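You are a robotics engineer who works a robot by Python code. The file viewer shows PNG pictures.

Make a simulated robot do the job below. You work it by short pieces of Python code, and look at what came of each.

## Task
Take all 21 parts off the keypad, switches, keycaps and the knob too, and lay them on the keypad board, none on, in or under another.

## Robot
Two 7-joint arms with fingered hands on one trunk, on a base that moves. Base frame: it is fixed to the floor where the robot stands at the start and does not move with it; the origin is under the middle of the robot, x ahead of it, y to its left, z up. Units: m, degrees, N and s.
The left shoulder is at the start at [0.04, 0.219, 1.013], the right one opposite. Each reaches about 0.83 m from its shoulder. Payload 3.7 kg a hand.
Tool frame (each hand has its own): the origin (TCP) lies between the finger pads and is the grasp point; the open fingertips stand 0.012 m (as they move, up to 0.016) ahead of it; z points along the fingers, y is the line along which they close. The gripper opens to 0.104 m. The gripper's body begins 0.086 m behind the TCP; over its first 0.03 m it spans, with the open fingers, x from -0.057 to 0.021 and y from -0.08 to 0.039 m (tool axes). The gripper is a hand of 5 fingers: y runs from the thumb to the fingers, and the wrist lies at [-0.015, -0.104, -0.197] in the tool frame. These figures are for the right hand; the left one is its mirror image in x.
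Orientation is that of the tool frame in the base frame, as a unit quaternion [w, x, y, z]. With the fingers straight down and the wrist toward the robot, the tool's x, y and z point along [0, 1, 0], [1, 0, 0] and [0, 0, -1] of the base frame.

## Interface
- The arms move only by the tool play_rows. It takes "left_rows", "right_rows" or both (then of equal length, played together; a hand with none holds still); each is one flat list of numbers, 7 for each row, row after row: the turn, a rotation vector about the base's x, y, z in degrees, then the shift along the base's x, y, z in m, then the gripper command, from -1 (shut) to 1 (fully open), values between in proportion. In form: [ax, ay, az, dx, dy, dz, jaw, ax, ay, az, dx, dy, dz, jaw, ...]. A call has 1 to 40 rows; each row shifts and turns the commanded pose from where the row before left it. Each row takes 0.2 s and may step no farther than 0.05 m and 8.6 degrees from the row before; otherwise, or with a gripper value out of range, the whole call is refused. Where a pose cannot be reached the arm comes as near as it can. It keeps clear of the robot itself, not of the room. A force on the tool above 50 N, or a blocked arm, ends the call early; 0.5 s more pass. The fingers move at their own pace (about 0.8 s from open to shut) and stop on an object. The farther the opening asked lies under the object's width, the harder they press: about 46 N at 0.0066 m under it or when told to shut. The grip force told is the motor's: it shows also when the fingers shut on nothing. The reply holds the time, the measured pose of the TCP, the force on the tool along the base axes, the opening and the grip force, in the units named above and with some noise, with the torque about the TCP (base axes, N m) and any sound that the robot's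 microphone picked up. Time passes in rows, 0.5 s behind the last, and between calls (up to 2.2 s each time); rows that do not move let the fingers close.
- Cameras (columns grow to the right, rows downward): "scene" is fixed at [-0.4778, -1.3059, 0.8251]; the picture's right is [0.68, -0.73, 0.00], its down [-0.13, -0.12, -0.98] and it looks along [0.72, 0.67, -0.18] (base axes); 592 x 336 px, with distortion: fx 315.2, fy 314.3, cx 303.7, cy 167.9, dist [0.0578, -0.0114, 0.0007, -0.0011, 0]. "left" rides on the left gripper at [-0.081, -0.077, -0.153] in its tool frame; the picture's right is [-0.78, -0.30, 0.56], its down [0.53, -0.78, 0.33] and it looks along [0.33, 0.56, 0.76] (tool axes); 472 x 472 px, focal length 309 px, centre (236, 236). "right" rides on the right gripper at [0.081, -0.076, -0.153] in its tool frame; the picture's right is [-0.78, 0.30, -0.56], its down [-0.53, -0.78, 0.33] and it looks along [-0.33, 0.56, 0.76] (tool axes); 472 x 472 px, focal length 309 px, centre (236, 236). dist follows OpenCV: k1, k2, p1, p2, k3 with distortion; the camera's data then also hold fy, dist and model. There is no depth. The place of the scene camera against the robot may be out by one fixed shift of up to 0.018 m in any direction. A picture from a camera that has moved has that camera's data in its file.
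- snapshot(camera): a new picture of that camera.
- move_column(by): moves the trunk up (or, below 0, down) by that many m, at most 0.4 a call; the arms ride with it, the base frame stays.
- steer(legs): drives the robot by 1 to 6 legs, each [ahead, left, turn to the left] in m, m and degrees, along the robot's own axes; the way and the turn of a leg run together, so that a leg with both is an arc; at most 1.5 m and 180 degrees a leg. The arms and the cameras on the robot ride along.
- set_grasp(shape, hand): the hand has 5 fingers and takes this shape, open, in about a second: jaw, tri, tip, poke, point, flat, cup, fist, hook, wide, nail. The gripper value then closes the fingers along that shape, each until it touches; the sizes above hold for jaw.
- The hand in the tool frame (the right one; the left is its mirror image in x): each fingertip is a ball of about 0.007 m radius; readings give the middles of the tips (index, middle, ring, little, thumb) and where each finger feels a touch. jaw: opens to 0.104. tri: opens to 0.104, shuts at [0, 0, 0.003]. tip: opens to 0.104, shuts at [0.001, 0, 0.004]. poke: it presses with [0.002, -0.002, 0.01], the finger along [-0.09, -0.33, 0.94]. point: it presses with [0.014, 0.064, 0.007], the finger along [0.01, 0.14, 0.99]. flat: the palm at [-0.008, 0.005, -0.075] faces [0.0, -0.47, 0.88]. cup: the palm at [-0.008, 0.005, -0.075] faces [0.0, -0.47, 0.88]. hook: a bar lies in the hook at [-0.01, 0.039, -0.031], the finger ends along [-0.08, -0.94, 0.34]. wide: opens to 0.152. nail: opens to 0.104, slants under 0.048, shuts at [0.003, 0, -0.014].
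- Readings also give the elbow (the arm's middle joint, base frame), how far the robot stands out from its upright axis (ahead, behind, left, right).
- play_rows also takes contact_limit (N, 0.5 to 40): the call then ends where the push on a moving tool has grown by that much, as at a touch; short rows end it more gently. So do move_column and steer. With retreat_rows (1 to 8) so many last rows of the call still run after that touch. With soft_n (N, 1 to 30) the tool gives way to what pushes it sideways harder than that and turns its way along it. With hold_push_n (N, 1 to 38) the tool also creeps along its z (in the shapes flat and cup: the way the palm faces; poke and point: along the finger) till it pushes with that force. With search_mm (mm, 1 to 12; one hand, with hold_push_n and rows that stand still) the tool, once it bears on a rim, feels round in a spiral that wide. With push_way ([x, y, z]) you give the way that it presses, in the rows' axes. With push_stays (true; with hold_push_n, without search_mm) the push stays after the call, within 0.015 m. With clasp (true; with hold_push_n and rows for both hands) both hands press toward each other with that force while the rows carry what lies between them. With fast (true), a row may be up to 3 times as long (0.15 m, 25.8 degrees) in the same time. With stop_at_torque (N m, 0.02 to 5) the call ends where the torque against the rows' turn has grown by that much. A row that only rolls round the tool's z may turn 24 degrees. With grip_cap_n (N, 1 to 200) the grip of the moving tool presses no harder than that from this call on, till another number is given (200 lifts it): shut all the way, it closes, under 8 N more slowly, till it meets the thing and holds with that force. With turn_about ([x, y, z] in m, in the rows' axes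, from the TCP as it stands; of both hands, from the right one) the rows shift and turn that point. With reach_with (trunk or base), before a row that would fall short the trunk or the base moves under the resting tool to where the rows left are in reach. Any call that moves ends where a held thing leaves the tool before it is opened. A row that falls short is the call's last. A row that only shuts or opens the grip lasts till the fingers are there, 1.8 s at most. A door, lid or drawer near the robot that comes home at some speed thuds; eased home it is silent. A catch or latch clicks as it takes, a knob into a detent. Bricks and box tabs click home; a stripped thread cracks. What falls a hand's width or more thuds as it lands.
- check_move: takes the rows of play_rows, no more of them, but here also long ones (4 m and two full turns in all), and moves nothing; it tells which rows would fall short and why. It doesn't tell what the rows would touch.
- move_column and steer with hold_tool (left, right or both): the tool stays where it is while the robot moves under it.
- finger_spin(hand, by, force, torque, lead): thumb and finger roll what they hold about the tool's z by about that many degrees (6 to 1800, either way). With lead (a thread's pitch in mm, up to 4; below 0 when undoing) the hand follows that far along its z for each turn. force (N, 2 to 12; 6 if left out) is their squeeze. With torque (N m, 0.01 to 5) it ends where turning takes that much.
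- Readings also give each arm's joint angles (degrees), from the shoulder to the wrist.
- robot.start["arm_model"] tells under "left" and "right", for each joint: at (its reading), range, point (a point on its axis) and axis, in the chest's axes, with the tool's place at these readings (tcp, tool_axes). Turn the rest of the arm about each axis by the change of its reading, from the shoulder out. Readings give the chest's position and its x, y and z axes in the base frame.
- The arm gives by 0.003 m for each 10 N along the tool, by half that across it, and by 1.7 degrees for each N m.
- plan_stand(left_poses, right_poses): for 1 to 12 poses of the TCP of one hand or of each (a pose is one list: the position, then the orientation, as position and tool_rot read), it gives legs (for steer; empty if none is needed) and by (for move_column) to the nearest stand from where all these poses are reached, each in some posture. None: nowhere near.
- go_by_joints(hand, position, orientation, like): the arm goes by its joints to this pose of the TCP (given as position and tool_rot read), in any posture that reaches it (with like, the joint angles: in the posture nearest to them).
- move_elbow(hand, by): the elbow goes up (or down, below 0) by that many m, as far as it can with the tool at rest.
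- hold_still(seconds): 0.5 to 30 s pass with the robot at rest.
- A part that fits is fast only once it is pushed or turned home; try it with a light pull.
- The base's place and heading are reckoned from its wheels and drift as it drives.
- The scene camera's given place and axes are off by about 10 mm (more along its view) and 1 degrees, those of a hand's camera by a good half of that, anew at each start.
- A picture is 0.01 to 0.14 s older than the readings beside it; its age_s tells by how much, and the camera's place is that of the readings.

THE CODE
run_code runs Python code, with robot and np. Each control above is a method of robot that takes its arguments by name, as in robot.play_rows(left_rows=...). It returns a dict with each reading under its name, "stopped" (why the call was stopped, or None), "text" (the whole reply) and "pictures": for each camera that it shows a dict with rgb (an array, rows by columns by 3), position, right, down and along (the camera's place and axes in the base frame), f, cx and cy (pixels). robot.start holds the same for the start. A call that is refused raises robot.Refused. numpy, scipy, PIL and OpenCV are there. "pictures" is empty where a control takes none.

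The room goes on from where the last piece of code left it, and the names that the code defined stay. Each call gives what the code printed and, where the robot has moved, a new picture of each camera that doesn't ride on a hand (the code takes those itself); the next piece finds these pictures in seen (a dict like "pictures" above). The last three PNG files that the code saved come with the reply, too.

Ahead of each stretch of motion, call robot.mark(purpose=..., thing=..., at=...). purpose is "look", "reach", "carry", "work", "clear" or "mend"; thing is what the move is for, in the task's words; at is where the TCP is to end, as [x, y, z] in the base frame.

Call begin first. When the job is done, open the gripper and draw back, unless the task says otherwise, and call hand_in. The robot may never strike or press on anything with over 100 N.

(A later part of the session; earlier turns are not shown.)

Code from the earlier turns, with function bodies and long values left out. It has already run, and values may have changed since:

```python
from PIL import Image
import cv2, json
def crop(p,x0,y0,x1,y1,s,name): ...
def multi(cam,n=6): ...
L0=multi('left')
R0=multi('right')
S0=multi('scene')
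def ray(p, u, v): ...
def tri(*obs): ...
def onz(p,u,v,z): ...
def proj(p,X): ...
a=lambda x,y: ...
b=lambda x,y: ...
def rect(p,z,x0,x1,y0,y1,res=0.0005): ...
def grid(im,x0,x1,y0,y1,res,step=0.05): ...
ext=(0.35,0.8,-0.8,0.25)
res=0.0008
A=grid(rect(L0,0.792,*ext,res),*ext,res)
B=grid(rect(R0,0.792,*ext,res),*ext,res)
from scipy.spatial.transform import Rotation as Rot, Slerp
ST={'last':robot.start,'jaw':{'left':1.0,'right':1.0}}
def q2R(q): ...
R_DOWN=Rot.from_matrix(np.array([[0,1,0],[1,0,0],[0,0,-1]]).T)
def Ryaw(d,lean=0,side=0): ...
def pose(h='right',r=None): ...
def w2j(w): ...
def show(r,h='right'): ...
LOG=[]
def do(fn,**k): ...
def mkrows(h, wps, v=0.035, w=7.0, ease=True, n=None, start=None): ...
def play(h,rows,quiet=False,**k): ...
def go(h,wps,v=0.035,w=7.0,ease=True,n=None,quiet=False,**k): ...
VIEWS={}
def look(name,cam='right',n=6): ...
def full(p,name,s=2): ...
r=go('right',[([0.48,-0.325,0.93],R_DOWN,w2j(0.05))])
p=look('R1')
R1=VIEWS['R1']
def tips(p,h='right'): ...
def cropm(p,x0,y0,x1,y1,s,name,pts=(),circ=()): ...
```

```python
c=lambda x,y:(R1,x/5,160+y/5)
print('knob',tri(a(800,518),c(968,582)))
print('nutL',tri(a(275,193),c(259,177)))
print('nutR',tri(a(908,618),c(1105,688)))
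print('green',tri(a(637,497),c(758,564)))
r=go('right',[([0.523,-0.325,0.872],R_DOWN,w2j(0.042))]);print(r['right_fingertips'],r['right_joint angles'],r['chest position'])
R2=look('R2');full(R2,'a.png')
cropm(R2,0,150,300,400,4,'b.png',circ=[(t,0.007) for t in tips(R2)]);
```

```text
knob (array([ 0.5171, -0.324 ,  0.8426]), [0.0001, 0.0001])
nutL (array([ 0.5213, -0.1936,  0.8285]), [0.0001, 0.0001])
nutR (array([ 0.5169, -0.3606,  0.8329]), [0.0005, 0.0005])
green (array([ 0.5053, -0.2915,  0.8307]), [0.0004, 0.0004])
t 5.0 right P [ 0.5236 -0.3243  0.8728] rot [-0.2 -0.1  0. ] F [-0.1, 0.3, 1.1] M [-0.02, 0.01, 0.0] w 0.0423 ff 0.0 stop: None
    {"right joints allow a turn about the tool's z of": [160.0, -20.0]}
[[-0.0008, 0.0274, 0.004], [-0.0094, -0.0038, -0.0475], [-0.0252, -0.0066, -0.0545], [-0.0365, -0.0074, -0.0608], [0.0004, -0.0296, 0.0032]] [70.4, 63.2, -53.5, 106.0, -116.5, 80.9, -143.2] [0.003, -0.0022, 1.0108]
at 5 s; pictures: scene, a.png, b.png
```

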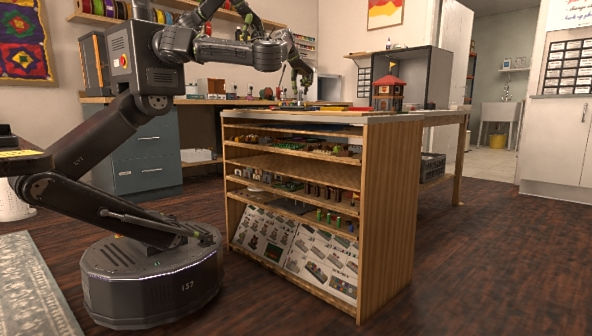

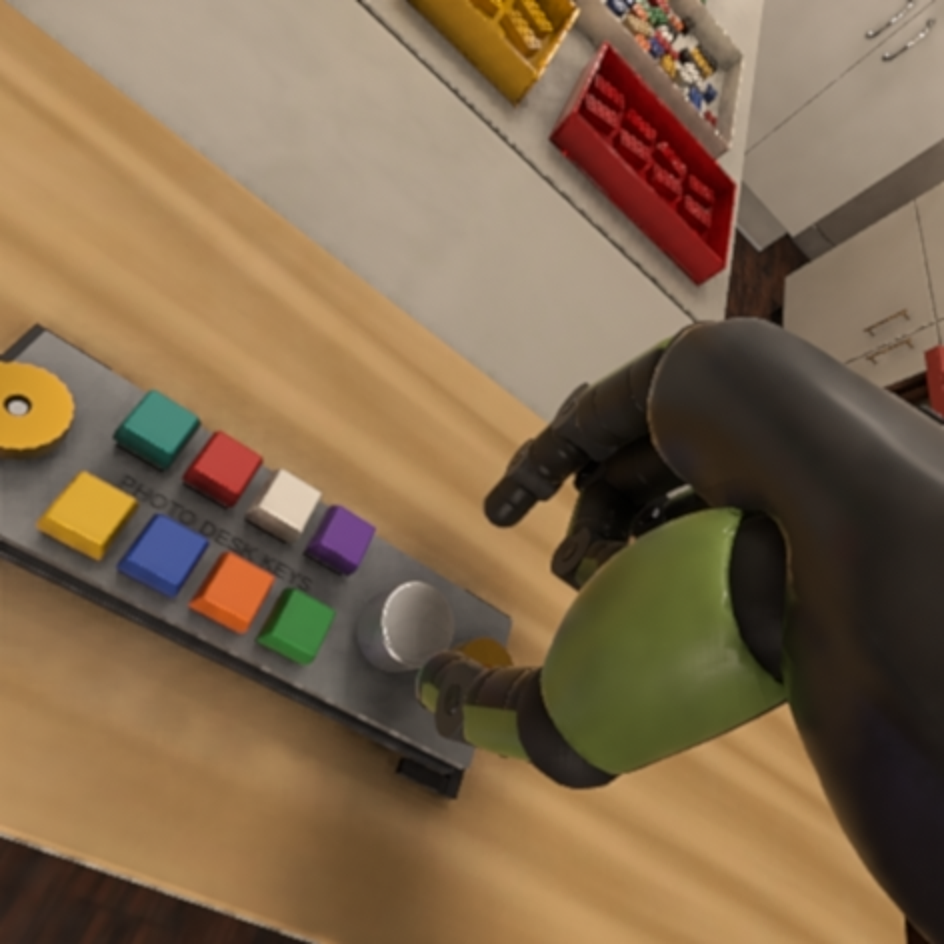

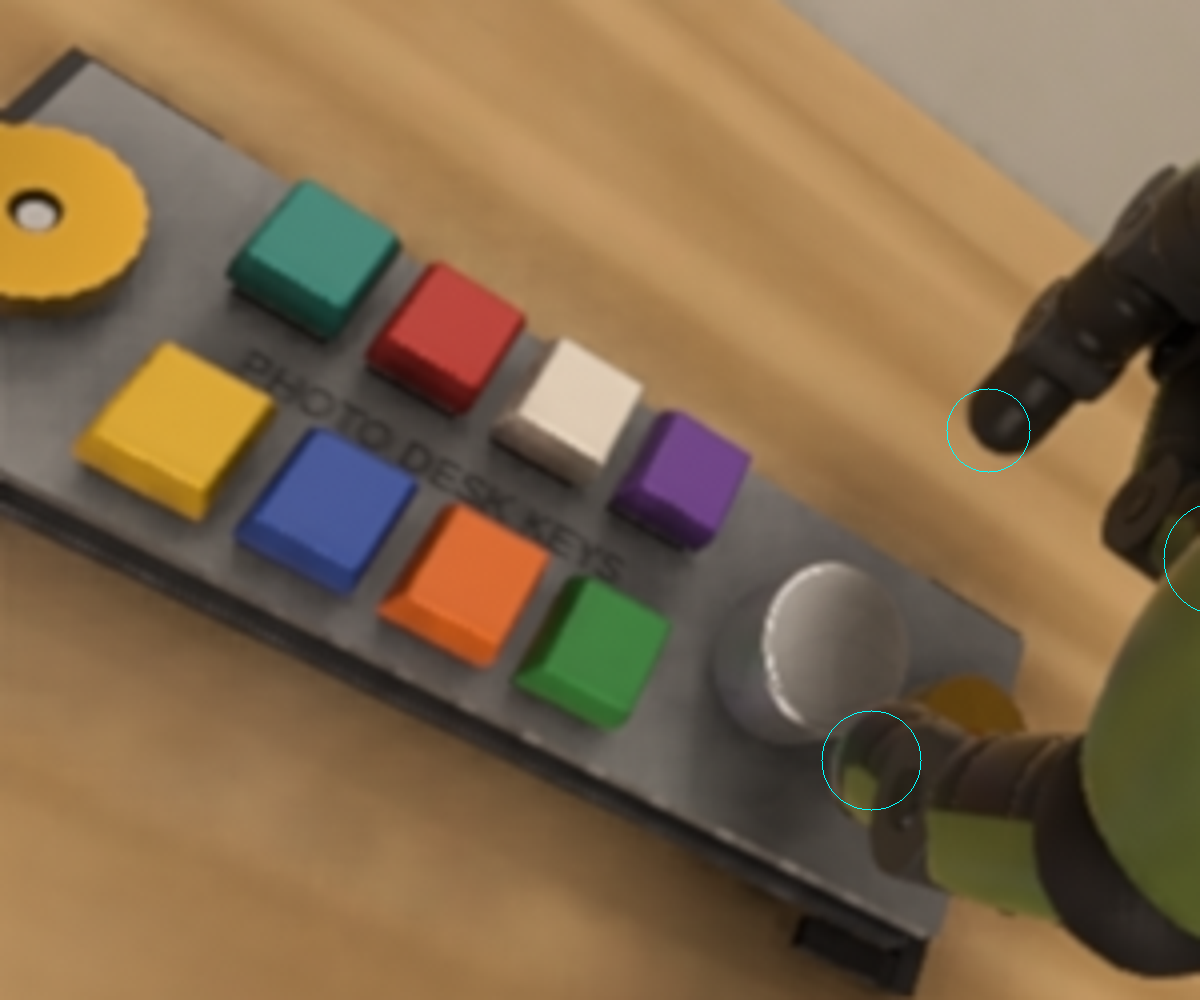

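```python
from scipy.optimize import least_squares
OBS=[] # (view, name, u, v, sigma)
def add(view,x0,y0,s,d,sig=0.5):
    for k,(x,y) in d.items(): OBS.append((view,k,x0+x/s,y0+y/s,sig))
add('R0',45,130,6,dict(nutL=(275,193),nutR=(908,618),knob=(800,518),teal=(446,226),red=(535,284),white=(618,342),purple=(699,400),yellow=(369,321),blue=(461,381),orange=(551,441),green=(637,497),pFL=(283,108),pNL=(130,282),pNR=(885,760),foot=(60,320),footR=(868,815)))
add('R1',0,160,5,dict(nutL=(259,177),nutR=(1105,688),knob=(968,582),teal=(499,207),red=(617,280),white=(733,351),purple=(837,415),yellow=(389,353),blue=(517,423),orange=(640,495),green=(758,564),pFL=(290,45),pNL=(47,300),pFR=(1170,605),pNR=(1072,868),footR=(1025,918)))
add('R2',0,150,4,dict(nutL=(36,209),knob=(837,645),teal=(321,247),red=(454,324),white=(580,400),purple=(693,470),yellow=(187,413),blue=(336,495),orange=(475,570),green=(604,638),pFL=(92,62),pFR=(1024,638),pNR=(925,935),footR=(912,996)))
add('L0',200,180,4,dict(nutL=(914,302),teal=(982,205),yellow=(1052,290),red=(1053,168),foot=(935,453),pNL=(940,412),pFL=(825,260)))
add('R0',0,0,2,dict(t1=(512,113),t2=(610,208),t3=(579,277),t4=(469,178),t5=(491,89),t6=(443,155),tc=(592,310)),0.8)
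add('R1',0,0,2,dict(t1=(569,78),t2=(688,201),t3=(651,291),t4=(519,163),t5=(543,55),t6=(486,136)),0.8)
add('R2',0,0,2,dict(t1=(607,45),t2=(736,186),t3=(700,283),t4=(553,136),t5=(579,11),t6=(516,101)),0.8)
OBS=[o for o in OBS if o[1]!='tc']
FOBS=[('R1',0,180+368/5,180+346/5),('R2',0,1007/4,150+415/4)]
CAL={'right':np.zeros(6),'left':np.zeros(6)}
def corr(p,cal=None):
    c=CAL[p['cam']] if cal is None else cal
    M=np.stack([p['right'],p['down'],p['along']],1);U,_,Vt=np.linalg.svd(M);M=U@Vt
    q=dict(p);q['position']=p['position']+M@c[:3];M=M@Rot.from_rotvec(c[3:]).as_matrix()
    q['right'],q['down'],q['along']=M.T;return q
KNOWN=[]
def BA(usef=True,fs=1.0,verbose=True):
    names=sorted({o[1] for o in OBS});X0={}
    for n in names:
        ob=[(VIEWS[o[0]],o[2],o[3]) for o in OBS if o[1]==n]
        if len(ob)>1: X0[n]=tri(*ob)[0]
    names=list(X0)
    def f(x):
        cal={'right':x[:6],'left':x[6:12]};X=dict(zip(names,x[12:].reshape(-1,3)))
        V={k:corr(v,cal[v['cam']]) for k,v in VIEWS.items() if any(o[0]==k for o in OBS+FOBS)}
        res=[(proj(V[o[0]],X[o[1]])-o[2:4])/o[4] for o in OBS if o[1] in X]
        if usef: res+=[(proj(V[o[0]],tips(VIEWS[o[0]],VIEWS[o[0]]['cam'])[o[1]])-o[2:4])/fs for o in FOBS]
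        res+=[np.array([(X[n][ax]-val)/sg]) for n,ax,val,sg in KNOWN]
        pr=np.array([.004]*3+[0.008]*3)
        return np.concatenate(res+[x[:6]/pr,x[6:12]/pr])
    s=least_squares(f,np.r_[np.zeros(12),np.concatenate([X0[n] for n in names])],loss='soft_l1',x_scale=0.001)
    cov=np.linalg.inv(s.jac.T@s.jac);sd=np.sqrt(np.diag(cov))
    X=dict(zip(names,s.x[12:].reshape(-1,3)))
    if verbose:
        print('rms',np.sqrt(np.mean(s.fun**2)),'R',s.x[:6],sd[:6],'L',s.x[6:12])
        for i,n in enumerate(names):
            if n[0]!='t' or n=='teal': print(n,X[n],sd[12+3*i:15+3*i])
    return s.x,X
x,X=BA(False);x,X=BA(True)
CAL['right']=x[:6];CAL['left']=x[6:12]
im1=cropm(corr(R1),180,180,330,400,4,None,circ=[(t,0.007) for t in tips(R1)])
im2=cropm(corr(R2),180,180,330,400,4,None,circ=[(t,0.007) for t in tips(R2)])
R0['reading']=robot.start;L0['reading']=robot.start
im0=cropm(corr(R0),170,180,330,440,4,None,circ=[(t,0.007) for t in tips(R0)])
im3=cropm(corr(L0),130,160,290,420,4,None,circ=[(t,0.007) for t in tips(L0,'left')])
Image.fromarray(np.hstack([im1,im2])).save('a.png');Image.fromarray(np.hstack([im0,im3])).save('b.png')
```

```text
rms 1.4109899914361606 R [ 0.0006 -0.0007  0.0028 -0.0035 -0.0013  0.0067] [0.0034 0.0033 0.0042 0.0027 0.0027 0.0076] L [ 0.0005  0.0007 -0.002  -0.0001  0.0022  0.0054]
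blue [ 0.5032 -0.2477  0.8371] [0.0037 0.0035 0.0053]
foot [ 0.4838 -0.1754  0.8023] [0.0038 0.0035 0.0055]
footR [ 0.4795 -0.3794  0.8067] [0.0038 0.0039 0.005 ]
green [ 0.5034 -0.2916  0.835 ] [0.0037 0.0036 0.0051]
knob [ 0.5169 -0.3244  0.8436] [0.0038 0.0036 0.0047]
nutL [ 0.5202 -0.1955  0.8325] [0.0037 0.0034 0.0048]
nutR [ 0.5191 -0.3623  0.8294] [0.0041 0.0038 0.0055]
orange [ 0.5032 -0.2695  0.836 ] [0.0038 0.0035 0.0055]
pFL [ 0.5503 -0.1834  0.8182] [0.0039 0.0035 0.0052]
pFR [ 0.5482 -0.376   0.8166] [0.0047 0.0048 0.0067]
pNL [ 0.4919 -0.1832  0.8186] [0.0037 0.0035 0.0054]
pNR [ 0.4889 -0.3747  0.8157] [0.0038 0.0037 0.0046]
purple [ 0.5345 -0.2924  0.8352] [0.0041 0.0036 0.0056]
red [ 0.5356 -0.2482  0.8351] [0.0038 0.0034 0.005 ]
teal [ 0.5352 -0.2266  0.8359] [0.0038 0.0034 0.0049]
white [ 0.5342 -0.2704  0.8372] [0.0042 0.0035 0.006 ]
yellow [ 0.5043 -0.2261  0.8355] [0.0036 0.0035 0.0046]
rms 1.4023402844582358 R [-0.0026  0.0018  0.0029 -0.0042 -0.002   0.0087] [0.0009 0.0008 0.0042 0.0028 0.0029 0.0081] L [ 0.001   0.0027 -0.0017 -0.0023  0.0028  0.0091]
blue [ 0.5004 -0.2463  0.8341] [0.0026 0.0019 0.0047]
foot [ 0.4811 -0.1739  0.7995] [0.0026 0.002  0.005 ]
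footR [ 0.4764 -0.378   0.8037] [0.0024 0.0027 0.0044]
green [ 0.5005 -0.2902  0.8321] [0.0025 0.0021 0.0045]
knob [ 0.5139 -0.323   0.8407] [0.0025 0.0022 0.0042]
nutL [ 0.5175 -0.1941  0.8295] [0.0027 0.0019 0.0043]
nutR [ 0.516  -0.361   0.8263] [0.0029 0.0025 0.0049]
orange [ 0.5004 -0.2682  0.833 ] [0.0026 0.002  0.005 ]
pFL [ 0.5477 -0.182   0.8152] [0.003  0.0018 0.0046]
pFR [ 0.545  -0.3746  0.8138] [0.0036 0.0037 0.0063]
pNL [ 0.4891 -0.1817  0.8158] [0.0026 0.002  0.0049]
pNR [ 0.4859 -0.3733  0.8127] [0.0024 0.0023 0.0039]
purple [ 0.5316 -0.2911  0.8323] [0.003  0.0021 0.0051]
red [ 0.5328 -0.2469  0.8322] [0.0028 0.0019 0.0045]
teal [ 0.5324 -0.2253  0.8329] [0.0028 0.0019 0.0044]
white [ 0.5314 -0.2691  0.8342] [0.0032 0.0019 0.0055]
yellow [ 0.5015 -0.2247  0.8327] [0.0025 0.0019 0.0041]
at 5 s; pictures: a.png, b.png
```

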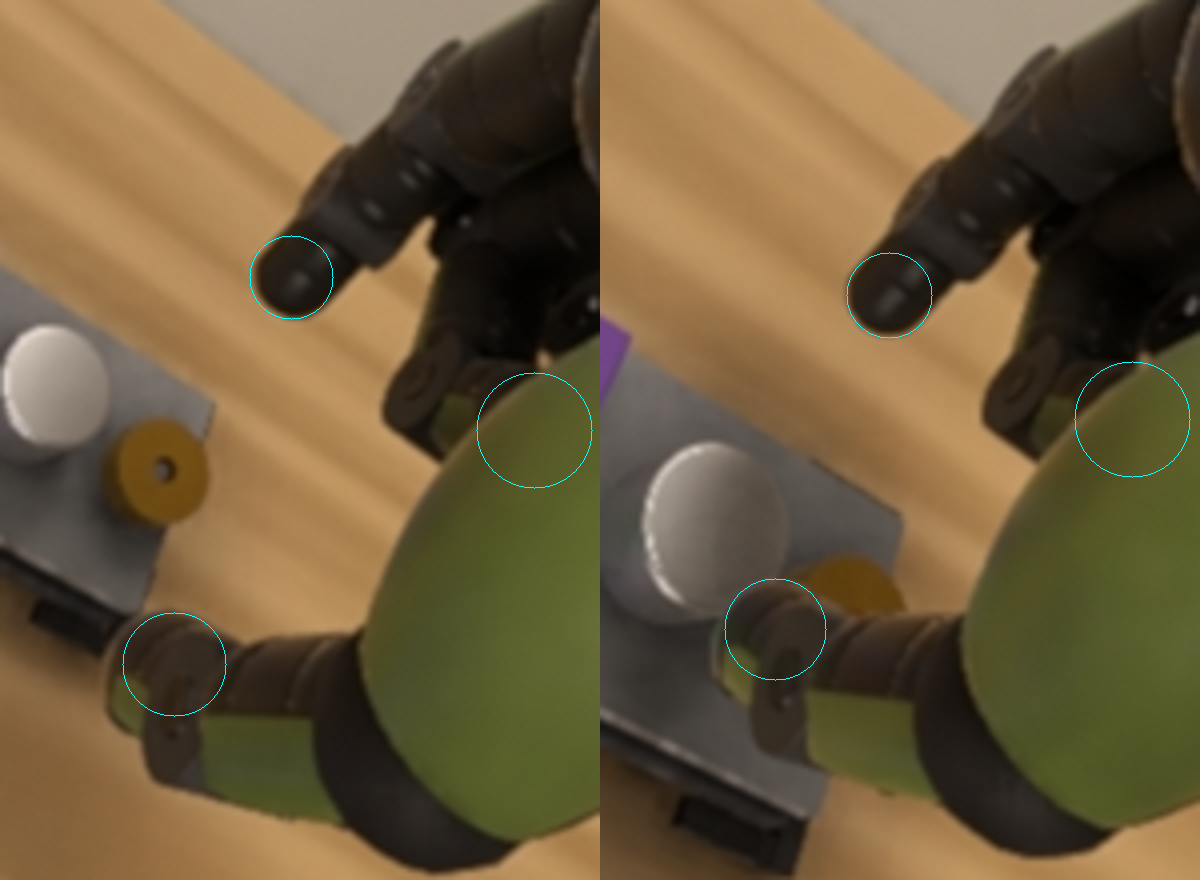

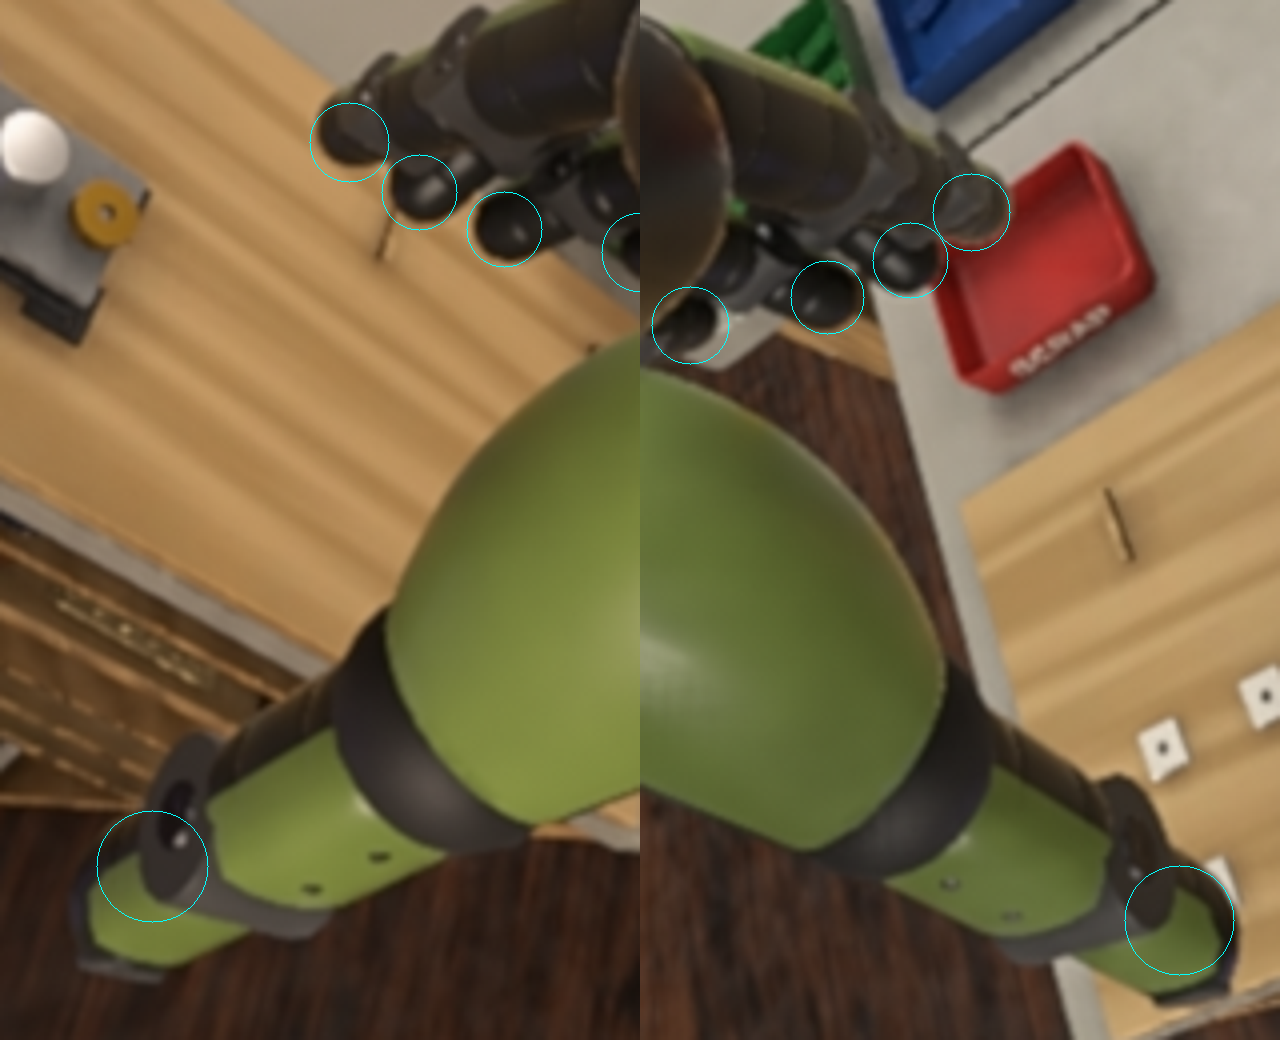

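```python
FOBS+=[('R0',0,170+352/4,180+131/4),('R0',1,170+426/4,180+187/4),('R0',2,170+510/4,180+226/4),
 ('L0',0,130+(972-640)/4,160+210/4),('L0',1,130+(908-640)/4,160+257/4),('L0',2,130+(826-640)/4,160+294/4)]
x,X=BA(True,verbose=False)
CAL['right']=x[:6];CAL['left']=x[6:12]
for o in OBS:
    if o[1] in X:
        e=proj(corr(VIEWS[o[0]]),X[o[1]])-o[2:4]
        if np.abs(e).max()>0.6: print(o[:2],e.round(1))
for o in FOBS: print(o[:2],(proj(corr(VIEWS[o[0]]),tips(VIEWS[o[0]],VIEWS[o[0]]['cam'])[o[1]])-o[2:4]).round(1))
x,X=BA(True)
for k in ['R0','R1','R2']:
    p=VIEWS[k];P,R=pose('right',p['reading']);print(k,R.inv().apply(p['position']-P),R.inv().apply(p['along']))
```

```text
('R0', 'footR') [-0.1 -0.6]
('R1', 'nutL') [-0.9  0.7]
('R1', 'knob') [0.3 0.6]
('R1', 'teal') [-0.1  1.5]
('R1', 'red') [-0.   1.2]
('R1', 'white') [-0.2  1.4]
('R1', 'purple') [-0.   2.1]
('R1', 'yellow') [-0.3  1.1]
('R1', 'blue') [-0.2  2.1]
('R1', 'orange') [-0.3  2. ]
('R1', 'green') [-0.5  1.5]
('R1', 'pFL') [-0.7  1. ]
('R1', 'pNL') [-0.2  1.8]
('R1', 'pNR') [-0.8  0.9]
('R1', 'footR') [4.7 3.2]
('R2', 'teal') [ 0.2 -0.7]
('R2', 'pNR') [ 1.8 -0.4]
('L0', 'pNL') [-0.3 -0.8]
('R0', 't5') [0.1 0.7]
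('R1', 't1') [0.1 2.1]
('R1', 't2') [-0.2  1.3]
('R1', 't3') [0.7 0.1]
('R1', 't4') [-0.   0.9]
('R1', 0) [-0.2 -0.5]
('R2', 0) [ 1.1 -0.5]
('R0', 0) [-0.   1.5]
('R0', 1) [-0.6  0.4]
('R0', 2) [-0.1 -0. ]
('L0', 0) [-0.3 -0.1]
('L0', 1) [0.3 0.1]
('L0', 2) [-0.2  0.1]
rms 1.3662383653767856 R [-0.0027  0.0023  0.0071 -0.0045 -0.0023  0.009 ] [0.0007 0.0007 0.0032 0.0025 0.0025 0.007 ] L [ 0.001   0.0034 -0.0011 -0.0006  0.0041  0.004 ]
blue [ 0.5024 -0.2479  0.8303] [0.0022 0.0016 0.0042]
foot [ 0.4827 -0.1753  0.7961] [0.0021 0.0016 0.0044]
footR [ 0.4782 -0.3796  0.8002] [0.002  0.0025 0.0039]
green [ 0.5023 -0.2918  0.8285] [0.0021 0.0018 0.0039]
knob [ 0.5157 -0.3246  0.8372] [0.0022 0.0019 0.0036]
nutL [ 0.5196 -0.1955  0.8254] [0.0022 0.0015 0.0037]
nutR [ 0.5179 -0.3627  0.8227] [0.0026 0.0023 0.0044]
orange [ 0.5023 -0.2698  0.8293] [0.0022 0.0017 0.0044]
pFL [ 0.5501 -0.1833  0.8107] [0.0025 0.0014 0.0039]
pFR [ 0.5468 -0.3762  0.8104] [0.0033 0.0035 0.0058]
pNL [ 0.491  -0.1832  0.812 ] [0.0021 0.0016 0.0042]
pNR [ 0.4877 -0.375   0.809 ] [0.002  0.0021 0.0032]
purple [ 0.5335 -0.2927  0.8287] [0.0027 0.0018 0.0047]
red [ 0.5349 -0.2485  0.8283] [0.0025 0.0015 0.0039]
teal [ 0.5346 -0.2268  0.8288] [0.0024 0.0015 0.0038]
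white [ 0.5333 -0.2707  0.8305] [0.0029 0.0016 0.0051]
yellow [ 0.5034 -0.2263  0.829 ] [0.002  0.0016 0.0035]
R0 [ 0.0823 -0.0764 -0.1529] [-0.3359  0.5543  0.7615]
R1 [ 0.0817 -0.076  -0.1521] [-0.3352  0.5557  0.7608]
R2 [ 0.0806 -0.077  -0.1517] [-0.3339  0.5559  0.7613]
at 5 s; pictures: none, as the robot has not moved
```

```python
for i in range(4):
    r=robot.snapshot(camera='right');p=r['pictures']['right'];print(list(r.keys()),p['position'],p['along'],p['age_s'])
print(R2['position'],R2['along'])
R2b=look('R2b')
g=lambda p:cv2.cvtColor(p['rgb'],cv2.COLOR_RGB2GRAY).astype(np.float32)
print(cv2.phaseCorrelate(g(R2)[180:340,20:180],g(R2b)[180:340,20:180]))
```

```text
['stopped', 'text', 'taken', 'pictures'] [ 0.4464 -0.2431  1.024 ] [ 0.557  -0.3371 -0.7591] 0.028
['stopped', 'text', 'taken', 'pictures'] [ 0.4464 -0.2431  1.024 ] [ 0.557  -0.3371 -0.7591] 0.028
['stopped', 'text', 'taken', 'pictures'] [ 0.4464 -0.2431  1.024 ] [ 0.557  -0.3371 -0.7591] 0.028
['stopped', 'text', 'taken', 'pictures'] [ 0.4464 -0.2431  1.024 ] [ 0.557  -0.3371 -0.7591] 0.028
[ 0.4464 -0.2431  1.024 ] [ 0.557  -0.3371 -0.7591]
((-0.005444221972808805, 0.015558900282584887), 0.9955224658548832)
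at 5 s; pictures: none, as the robot has not moved
```

```python
robot.mark(purpose='reach',thing='knob',at=[0.516,-0.3245,0.823])
r=go('right',[([0.5165,-0.3245,0.858],R_DOWN,w2j(0.038)),([0.5165,-0.3245,0.836],R_DOWN,w2j(0.038))],v=0.02)
R3=look('R3')
r=go('right',[([0.5165,-0.3245,0.812],R_DOWN,None)],v=0.003,ease=False,contact_limit=3)
print(r['text'])
R4=look('R4');
cropm(corr(R4),60,180,330,420,4,'a.png',circ=[(t,0.007) for t in tips(R4)]);
```

```text
t 6.2 right P [ 0.5161 -0.3253  0.8354] rot [-0.2 -0.1  0. ] F [0.6, -0.4, -0.6] M [0.01, 0.02, 0.02] w 0.0348 ff 0.1 stop: None
    {"right joints allow a turn about the tool's z of": [330.0, -20.0]}
t 7.8 right P [ 0.5158 -0.3254  0.8247] rot [ 0.  -0.2 -0.3] F [0.0, -1.0, 2.1] M [-0.01, -0.03, 0.01] w 0.0361 ff 0.0 stop: stopped in row 6 (right hand): the force on the tool changed by as much as was asked; the commanded pose now lies on the row's line, as far along as the tool got
    {"right joints allow a turn about the tool's z of": [330.0, -20.0], 'stopped in row 6 (right hand)': "the force on the tool changed by as much as was asked; the commanded pose now lies on the row's line, as far along as the tool got"}
t: 7.8
left_position: [0.4779, -0.0686, 1.1135]
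left_tool_rot: [-0.001, 0.707, 0.707, -0.001]
left_force: [0.1, 0.3, -0.2]
left_moment: [0.0, 0.01, 0.03]
left_grip_width: 0.1035
left_finger_force: 0.1
left_shape: jaw
left_fingertips: [[-0.0055, 0.0581, 0.0027], [0.0103, 0.0591, 0.0042], [0.0276, 0.0609, 0.0005], [0.0432, 0.0572, -0.0189], [0.0, -0.0589, 0.0019]]
left_joint angles: [120.5, 0.4, -71.8, 69.9, 77.4, -104.6, 66.9]
left_elbow: [0.3094, 0.203, 1.1783]
right_position: [0.5158, -0.3254, 0.8247]
right_tool_rot: [0.001, 0.709, 0.705, 0.001]
right_force: [0.0, -1.0, 2.1]
right_moment: [-0.01, -0.03, 0.01]
right_grip_width: 0.0361
right_finger_force: 0.0
right_shape: tip
right_fingertips: [[-0.0003, 0.0261, 0.0041], [-0.0094, -0.0038, -0.0475], [-0.0252, -0.0066, -0.0545], [-0.0363, -0.0085, -0.0617], [-0.0007, -0.0276, 0.0031]]
right_joint angles: [63.8, 65.9, -55.2, 108.9, -120.0, 74.1, -140.2]
right_elbow: [0.1776, -0.5023, 0.9585]
right joints allow a turn about the tool's z of: [330.0, -20.0]
trunk travel left (down, up): [-0.249, 0.223]
robot x, y, heading: [-0.0017, 0.0004, -0.1]
stands out: [0.565, 0.419, 0.277, 0.579]
chest position: [0.0028, -0.0022, 1.0108]
chest axes: [[1.0, 0.0, -0.0014], [0.0, 1.0, 0.002], [0.0014, -0.002, 1.0]]
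stopped in row 6 (right hand): the force on the tool changed by as much as was asked; the commanded pose now lies on the row's line, as far along as the tool got
at 8 s; pictures: scene, a.png
```

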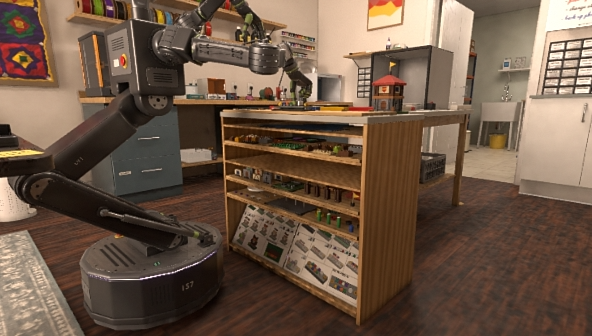

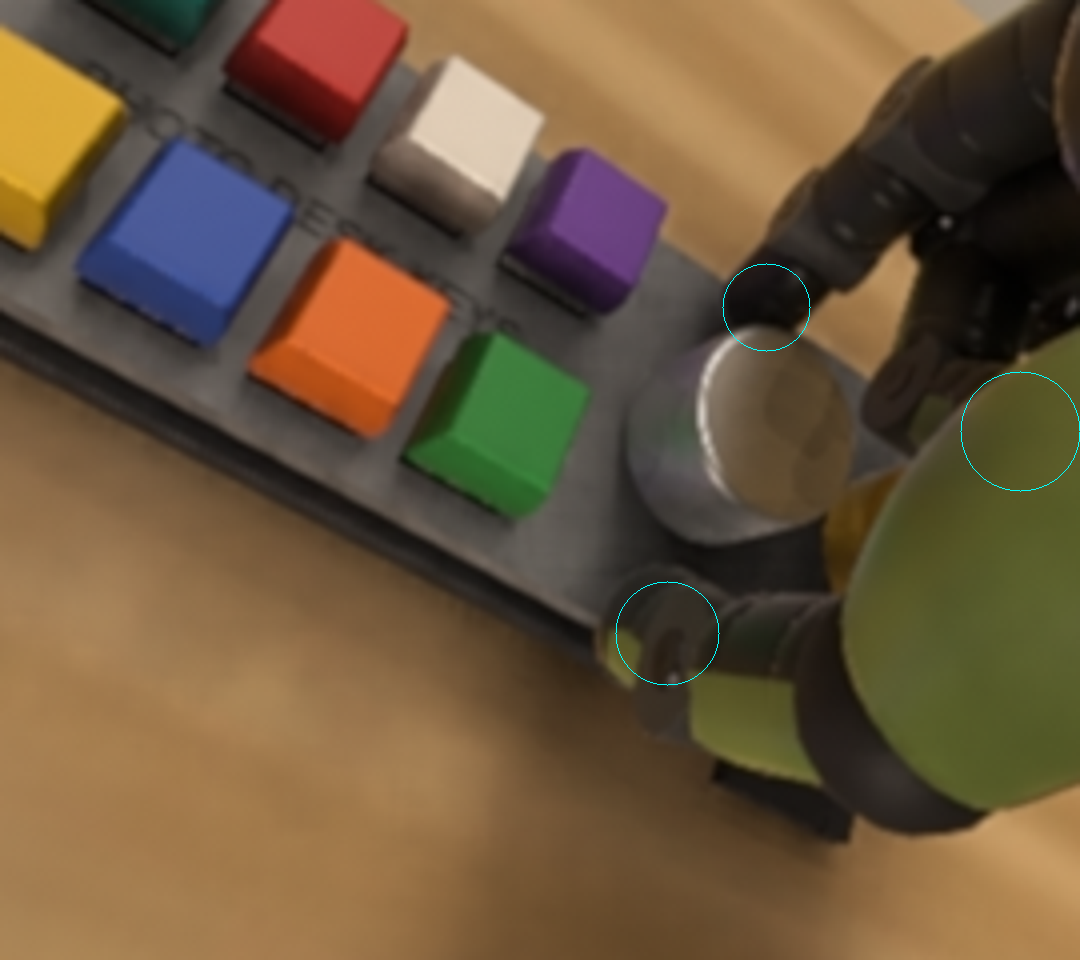

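```python
OBS=[o for o in OBS if o[1]!='footR']
add('R4',60,180,4,dict(white=(476,129),purple=(605,216),blue=(200,220),orange=(364,318),green=(515,406),knob=(777,424)))
FOBS+=[('R4',0,60+768/4,180+301/4)]
KNOWN=[(n,2,0.8135,0.001) for n in ['pFL','pFR','pNL','pNR']]
def BA(usef=True,fs=1.0,verbose=True):
    names=sorted({o[1] for o in OBS});X0={}
    for n in names:
        ob=[(VIEWS[o[0]],o[2],o[3]) for o in OBS if o[1]==n]
        if len(ob)>1: X0[n]=tri(*ob)[0]
    names=list(X0);vs=sorted({o[0] for o in OBS});nv=len(vs)
    def f(x):
        cal={'right':x[:6],'left':x[6:12]};dv=dict(zip(vs,x[12:12+6*nv].reshape(-1,6)));X=dict(zip(names,x[12+6*nv:].reshape(-1,3)))
        V={k:corr(VIEWS[k],cal[VIEWS[k]['cam']]+dv[k]) for k in vs}
        res=[(proj(V[o[0]],X[o[1]])-o[2:4])/o[4] for o in OBS if o[1] in X]
        if usef: res+=[(proj(corr(VIEWS[o[0]],cal[VIEWS[o[0]]['cam']]),tips(VIEWS[o[0]],VIEWS[o[0]]['cam'])[o[1]])-o[2:4])/fs for o in FOBS]
        res+=[np.array([(X[n][ax]-val)/sg]) for n,ax,val,sg in KNOWN]
        pr=np.array([.004]*3+[0.008]*3);pv=np.array([.0005]*3+[0.001]*3)
        return np.concatenate(res+[x[:6]/pr,x[6:12]/pr]+[d/pv for d in dv.values()])
    s=least_squares(f,np.r_[np.zeros(12+6*nv),np.concatenate([X0[n] for n in names])],loss='soft_l1',x_scale=0.001)
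    cov=np.linalg.inv(s.jac.T@s.jac);sd=np.sqrt(np.diag(cov))
    X=dict(zip(names,s.x[12+6*nv:].reshape(-1,3)))
    if verbose:
        print('rms',np.sqrt(np.mean(s.fun**2)),'R',s.x[:6],sd[:6],'L',s.x[6:12])
        for i,k in enumerate(vs): print(k,s.x[12+6*i:18+6*i])
        for i,n in enumerate(names):
            if n[0]!='t' or n=='teal': print(n,X[n],sd[12+6*nv+3*i:15+6*nv+3*i])
    return s.x,X
x,X=BA(True)
CAL['right']=x[:6];CAL['left']=x[6:12]
ext=(0.46,0.58,-0.40,-0.16);res=0.0002
Image.fromarray(grid(rect(corr(R2),0.8135,*ext,res),*ext,res,0.01*2)).save('a.png')
Image.fromarray(grid(rect(corr(R1),0.8135,*ext,res),*ext,res,0.01*2)).save('b.png')
full(R4,'c.png')
```

```text
rms 0.5709336369898412 R [-0.0033  0.0032  0.0031 -0.0013 -0.0012  0.0026] [0.0008 0.0009 0.0018 0.0035 0.0032 0.0056] L [ 0.0011  0.0026 -0.0017 -0.0053  0.0037  0.0088]
L0 [ 0.      0.0001 -0.     -0.0001  0.0001  0.0001]
R0 [ 0.0001 -0.0003  0.0001  0.0003  0.0002  0.0002]
R1 [-0.0002  0.0007 -0.0003 -0.0002 -0.0002  0.    ]
R2 [-0.     -0.0006 -0.      0.0001 -0.     -0.0001]
R4 [ 0.0003  0.0001  0.0001 -0.0001  0.0002 -0.0001]
blue [ 0.5    -0.2465  0.8324] [0.0015 0.0009 0.0026]
foot [ 0.4801 -0.174   0.7981] [0.0016 0.0012 0.0028]
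green [ 0.5001 -0.2905  0.831 ] [0.0014 0.001  0.0022]
knob [ 0.514  -0.3238  0.8386] [0.0014 0.0011 0.002 ]
nutL [ 0.5166 -0.1942  0.8278] [0.0015 0.0011 0.002 ]
nutR [ 0.5128 -0.3594  0.8304] [0.0021 0.0017 0.0037]
orange [ 0.5    -0.2684  0.8315] [0.0015 0.0009 0.0026]
pFL [ 0.5468 -0.1819  0.8135] [0.0014 0.0011 0.0009]
pFR [ 0.5448 -0.3748  0.8133] [0.0011 0.001  0.001 ]
pNL [ 0.4881 -0.1818  0.8137] [0.0013 0.0012 0.001 ]
pNR [ 0.4855 -0.3734  0.813 ] [0.0011 0.0011 0.0011]
purple [ 0.5304 -0.2906  0.8335] [0.0017 0.001  0.0025]
red [ 0.5319 -0.2469  0.8314] [0.0017 0.0009 0.0025]
teal [ 0.5315 -0.2253  0.8319] [0.0016 0.0009 0.0022]
white [ 0.5308 -0.2691  0.8333] [0.0017 0.0009 0.0025]
yellow [ 0.5008 -0.2249  0.8308] [0.0014 0.001  0.002 ]
at 8 s; pictures: a.png, b.png, c.png
```

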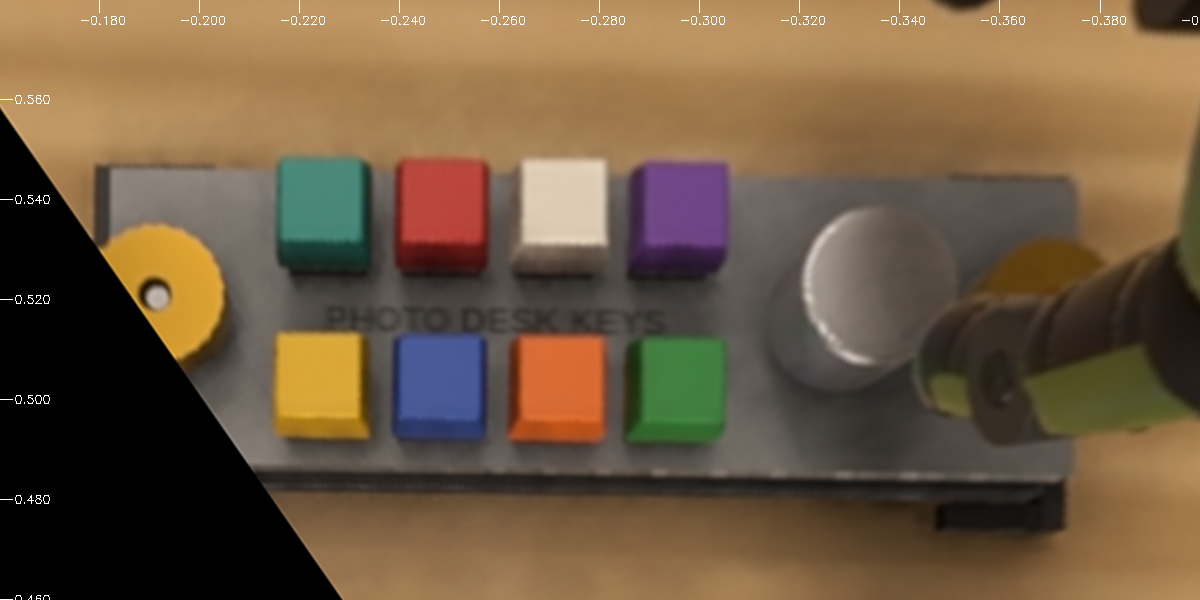

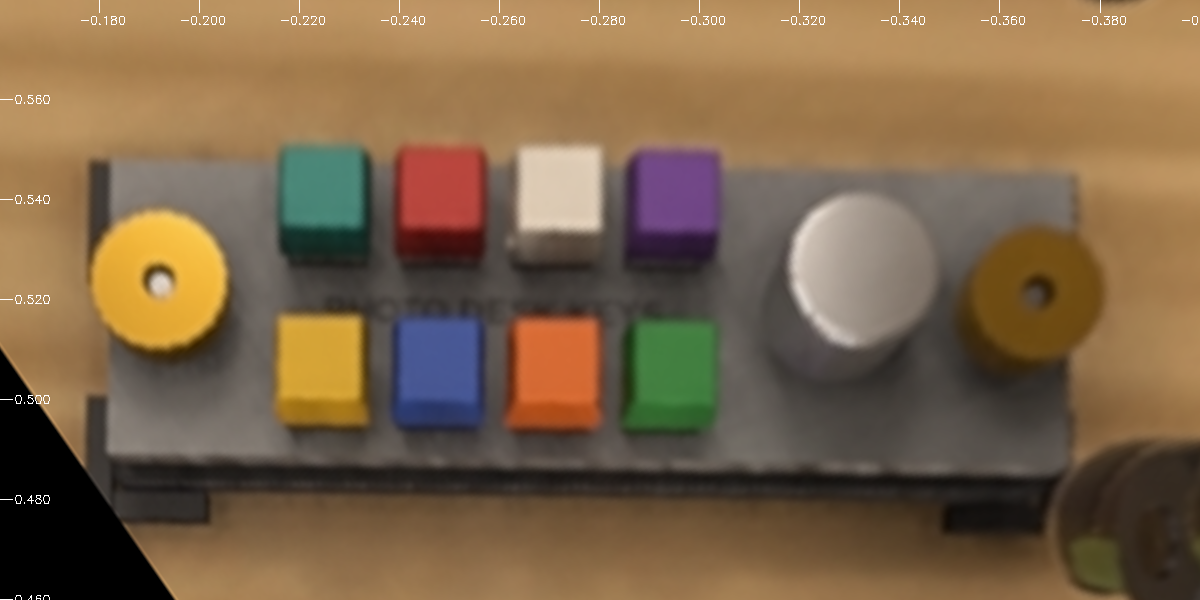

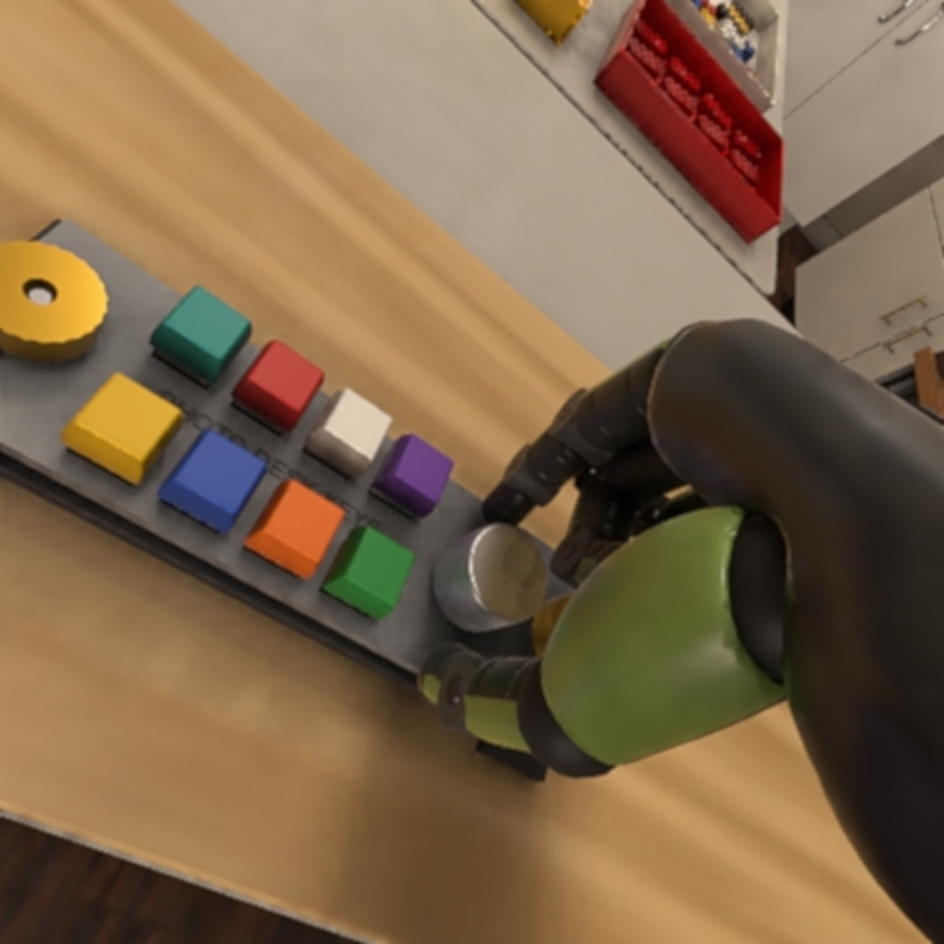

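```python
r=go('right',[([0.515,-0.3238,0.830],R_DOWN,None)],n=1)
r=play('right',[0,0,0,0,0,0,-1],grip_cap_n=25);print(r['right_fingertips'])
R5=look('R5')
robot.mark(purpose='work',thing='knob',at=[0.515,-0.3238,0.855])
r=play('right',[0,0,0,0,0,0.002,-1]*3);print(r['right_fingertips'])
R6=look('R6')
im1=cropm(corr(R5),60,180,330,420,3,None,circ=[(t,0.007) for t in tips(R5)])
im2=cropm(corr(R6),60,180,330,420,3,None,circ=[(t,0.007) for t in tips(R6)],pts=[X[k] for k in ['white','purple','green','orange','knob']])
Image.fromarray(np.hstack([im1,im2])).save('a.png')
```

```text
t 8.3 right P [ 0.5162 -0.3216  0.8287] rot [ 0.   0.  -0.2] F [0.3, -0.2, 0.2] M [0.02, -0.02, -0.02] w 0.0359 ff 0.0 stop: None
    {"right joints allow a turn about the tool's z of": [330.0, -20.0]}
t 9.8 right P [ 0.5163 -0.3218  0.8303] rot [ 0.2 -0.2 -0.2] F [4.2, 0.9, -0.8] M [-0.01, -0.09, 0.02] w 0.0179 ff 25.0 stop: None
    {'left_mean force': [0.14, 0.01, 0.13], 'right_mean force': [1.65, 0.4, 0.0], 'right_touch': [[-0.0001, 0.0145, 0.0037], None, None, None, [-0.0001, -0.0116, 0.0019]], "right joints allow a turn about the tool's z of": [330.0, -20.0]}
[[0.0006, 0.0183, 0.0038], [-0.0078, -0.0043, -0.0526], [-0.0249, -0.0068, -0.061], [-0.0357, -0.0075, -0.0656], [0.0002, -0.0165, 0.0029]]
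t 10.9 right P [ 0.5149 -0.3224  0.8364] rot [ 0.4 -0.2  0. ] F [3.6, 0.4, -1.6] M [-0.03, -0.04, -0.03] w 0.0168 ff 24.7 stop: None
    {'right_touch': [[-0.0005, 0.0151, 0.0044], None, None, None, [-0.0001, -0.012, 0.0012]], "right joints allow a turn about the tool's z of": [330.0, -20.0], 'heard': 'pop'}
[[0.0008, 0.0181, 0.0053], [-0.0082, -0.0026, -0.0593], [-0.025, -0.0052, -0.0651], [-0.0373, -0.0061, -0.0704], [0.0005, -0.0157, 0.0014]]
at 11 s; pictures: scene, a.png
```

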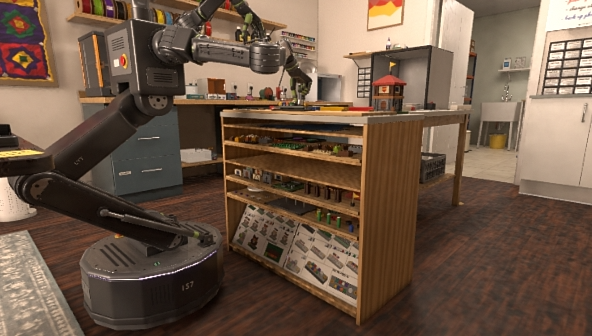

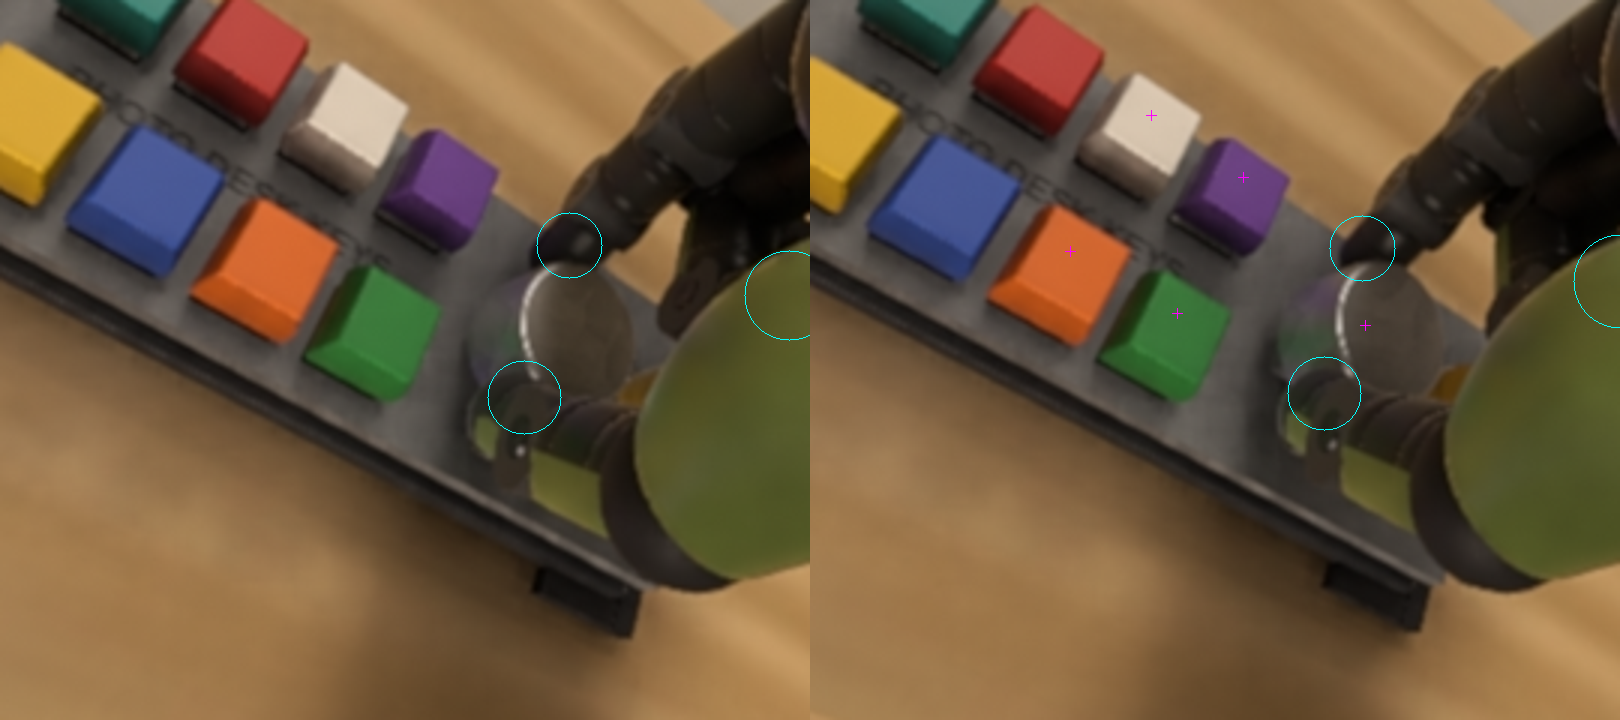

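```python
r=play('right',[0,0,0,0.0005,0,0.004,-1, 0,0,0,0.0005,0,0.006,-1, 0,0,0,0,0,0.008,-1, 0,0,0,0,0,0.009,-1])
R7=look('R7')
cropm(corr(R7),20,150,330,420,3,'a.png',circ=[(t,0.007) for t in tips(R7)],pts=[X[k] for k in ['white','purple','green','orange','knob','teal','yellow','nutL']]);
print(r['right_fingertips'])
```

```text
t 11.9 right P [ 0.5159 -0.3225  0.8627] rot [0.3 0.  0. ] F [1.5, -1.3, -0.3] M [-0.01, 0.0, -0.01] w 0.0167 ff 24.9 stop: None
    {'right_touch': [[0.0002, 0.0151, 0.0034], None, None, None, [0.0002, -0.0116, 0.002]], "right joints allow a turn about the tool's z of": [170.0, -20.0]}
[[0.0008, 0.0181, 0.0053], [-0.0082, -0.0026, -0.0593], [-0.0251, -0.0043, -0.0666], [-0.0372, -0.0051, -0.0716], [0.0005, -0.0157, 0.0014]]
at 12 s; pictures: scene, a.png
```

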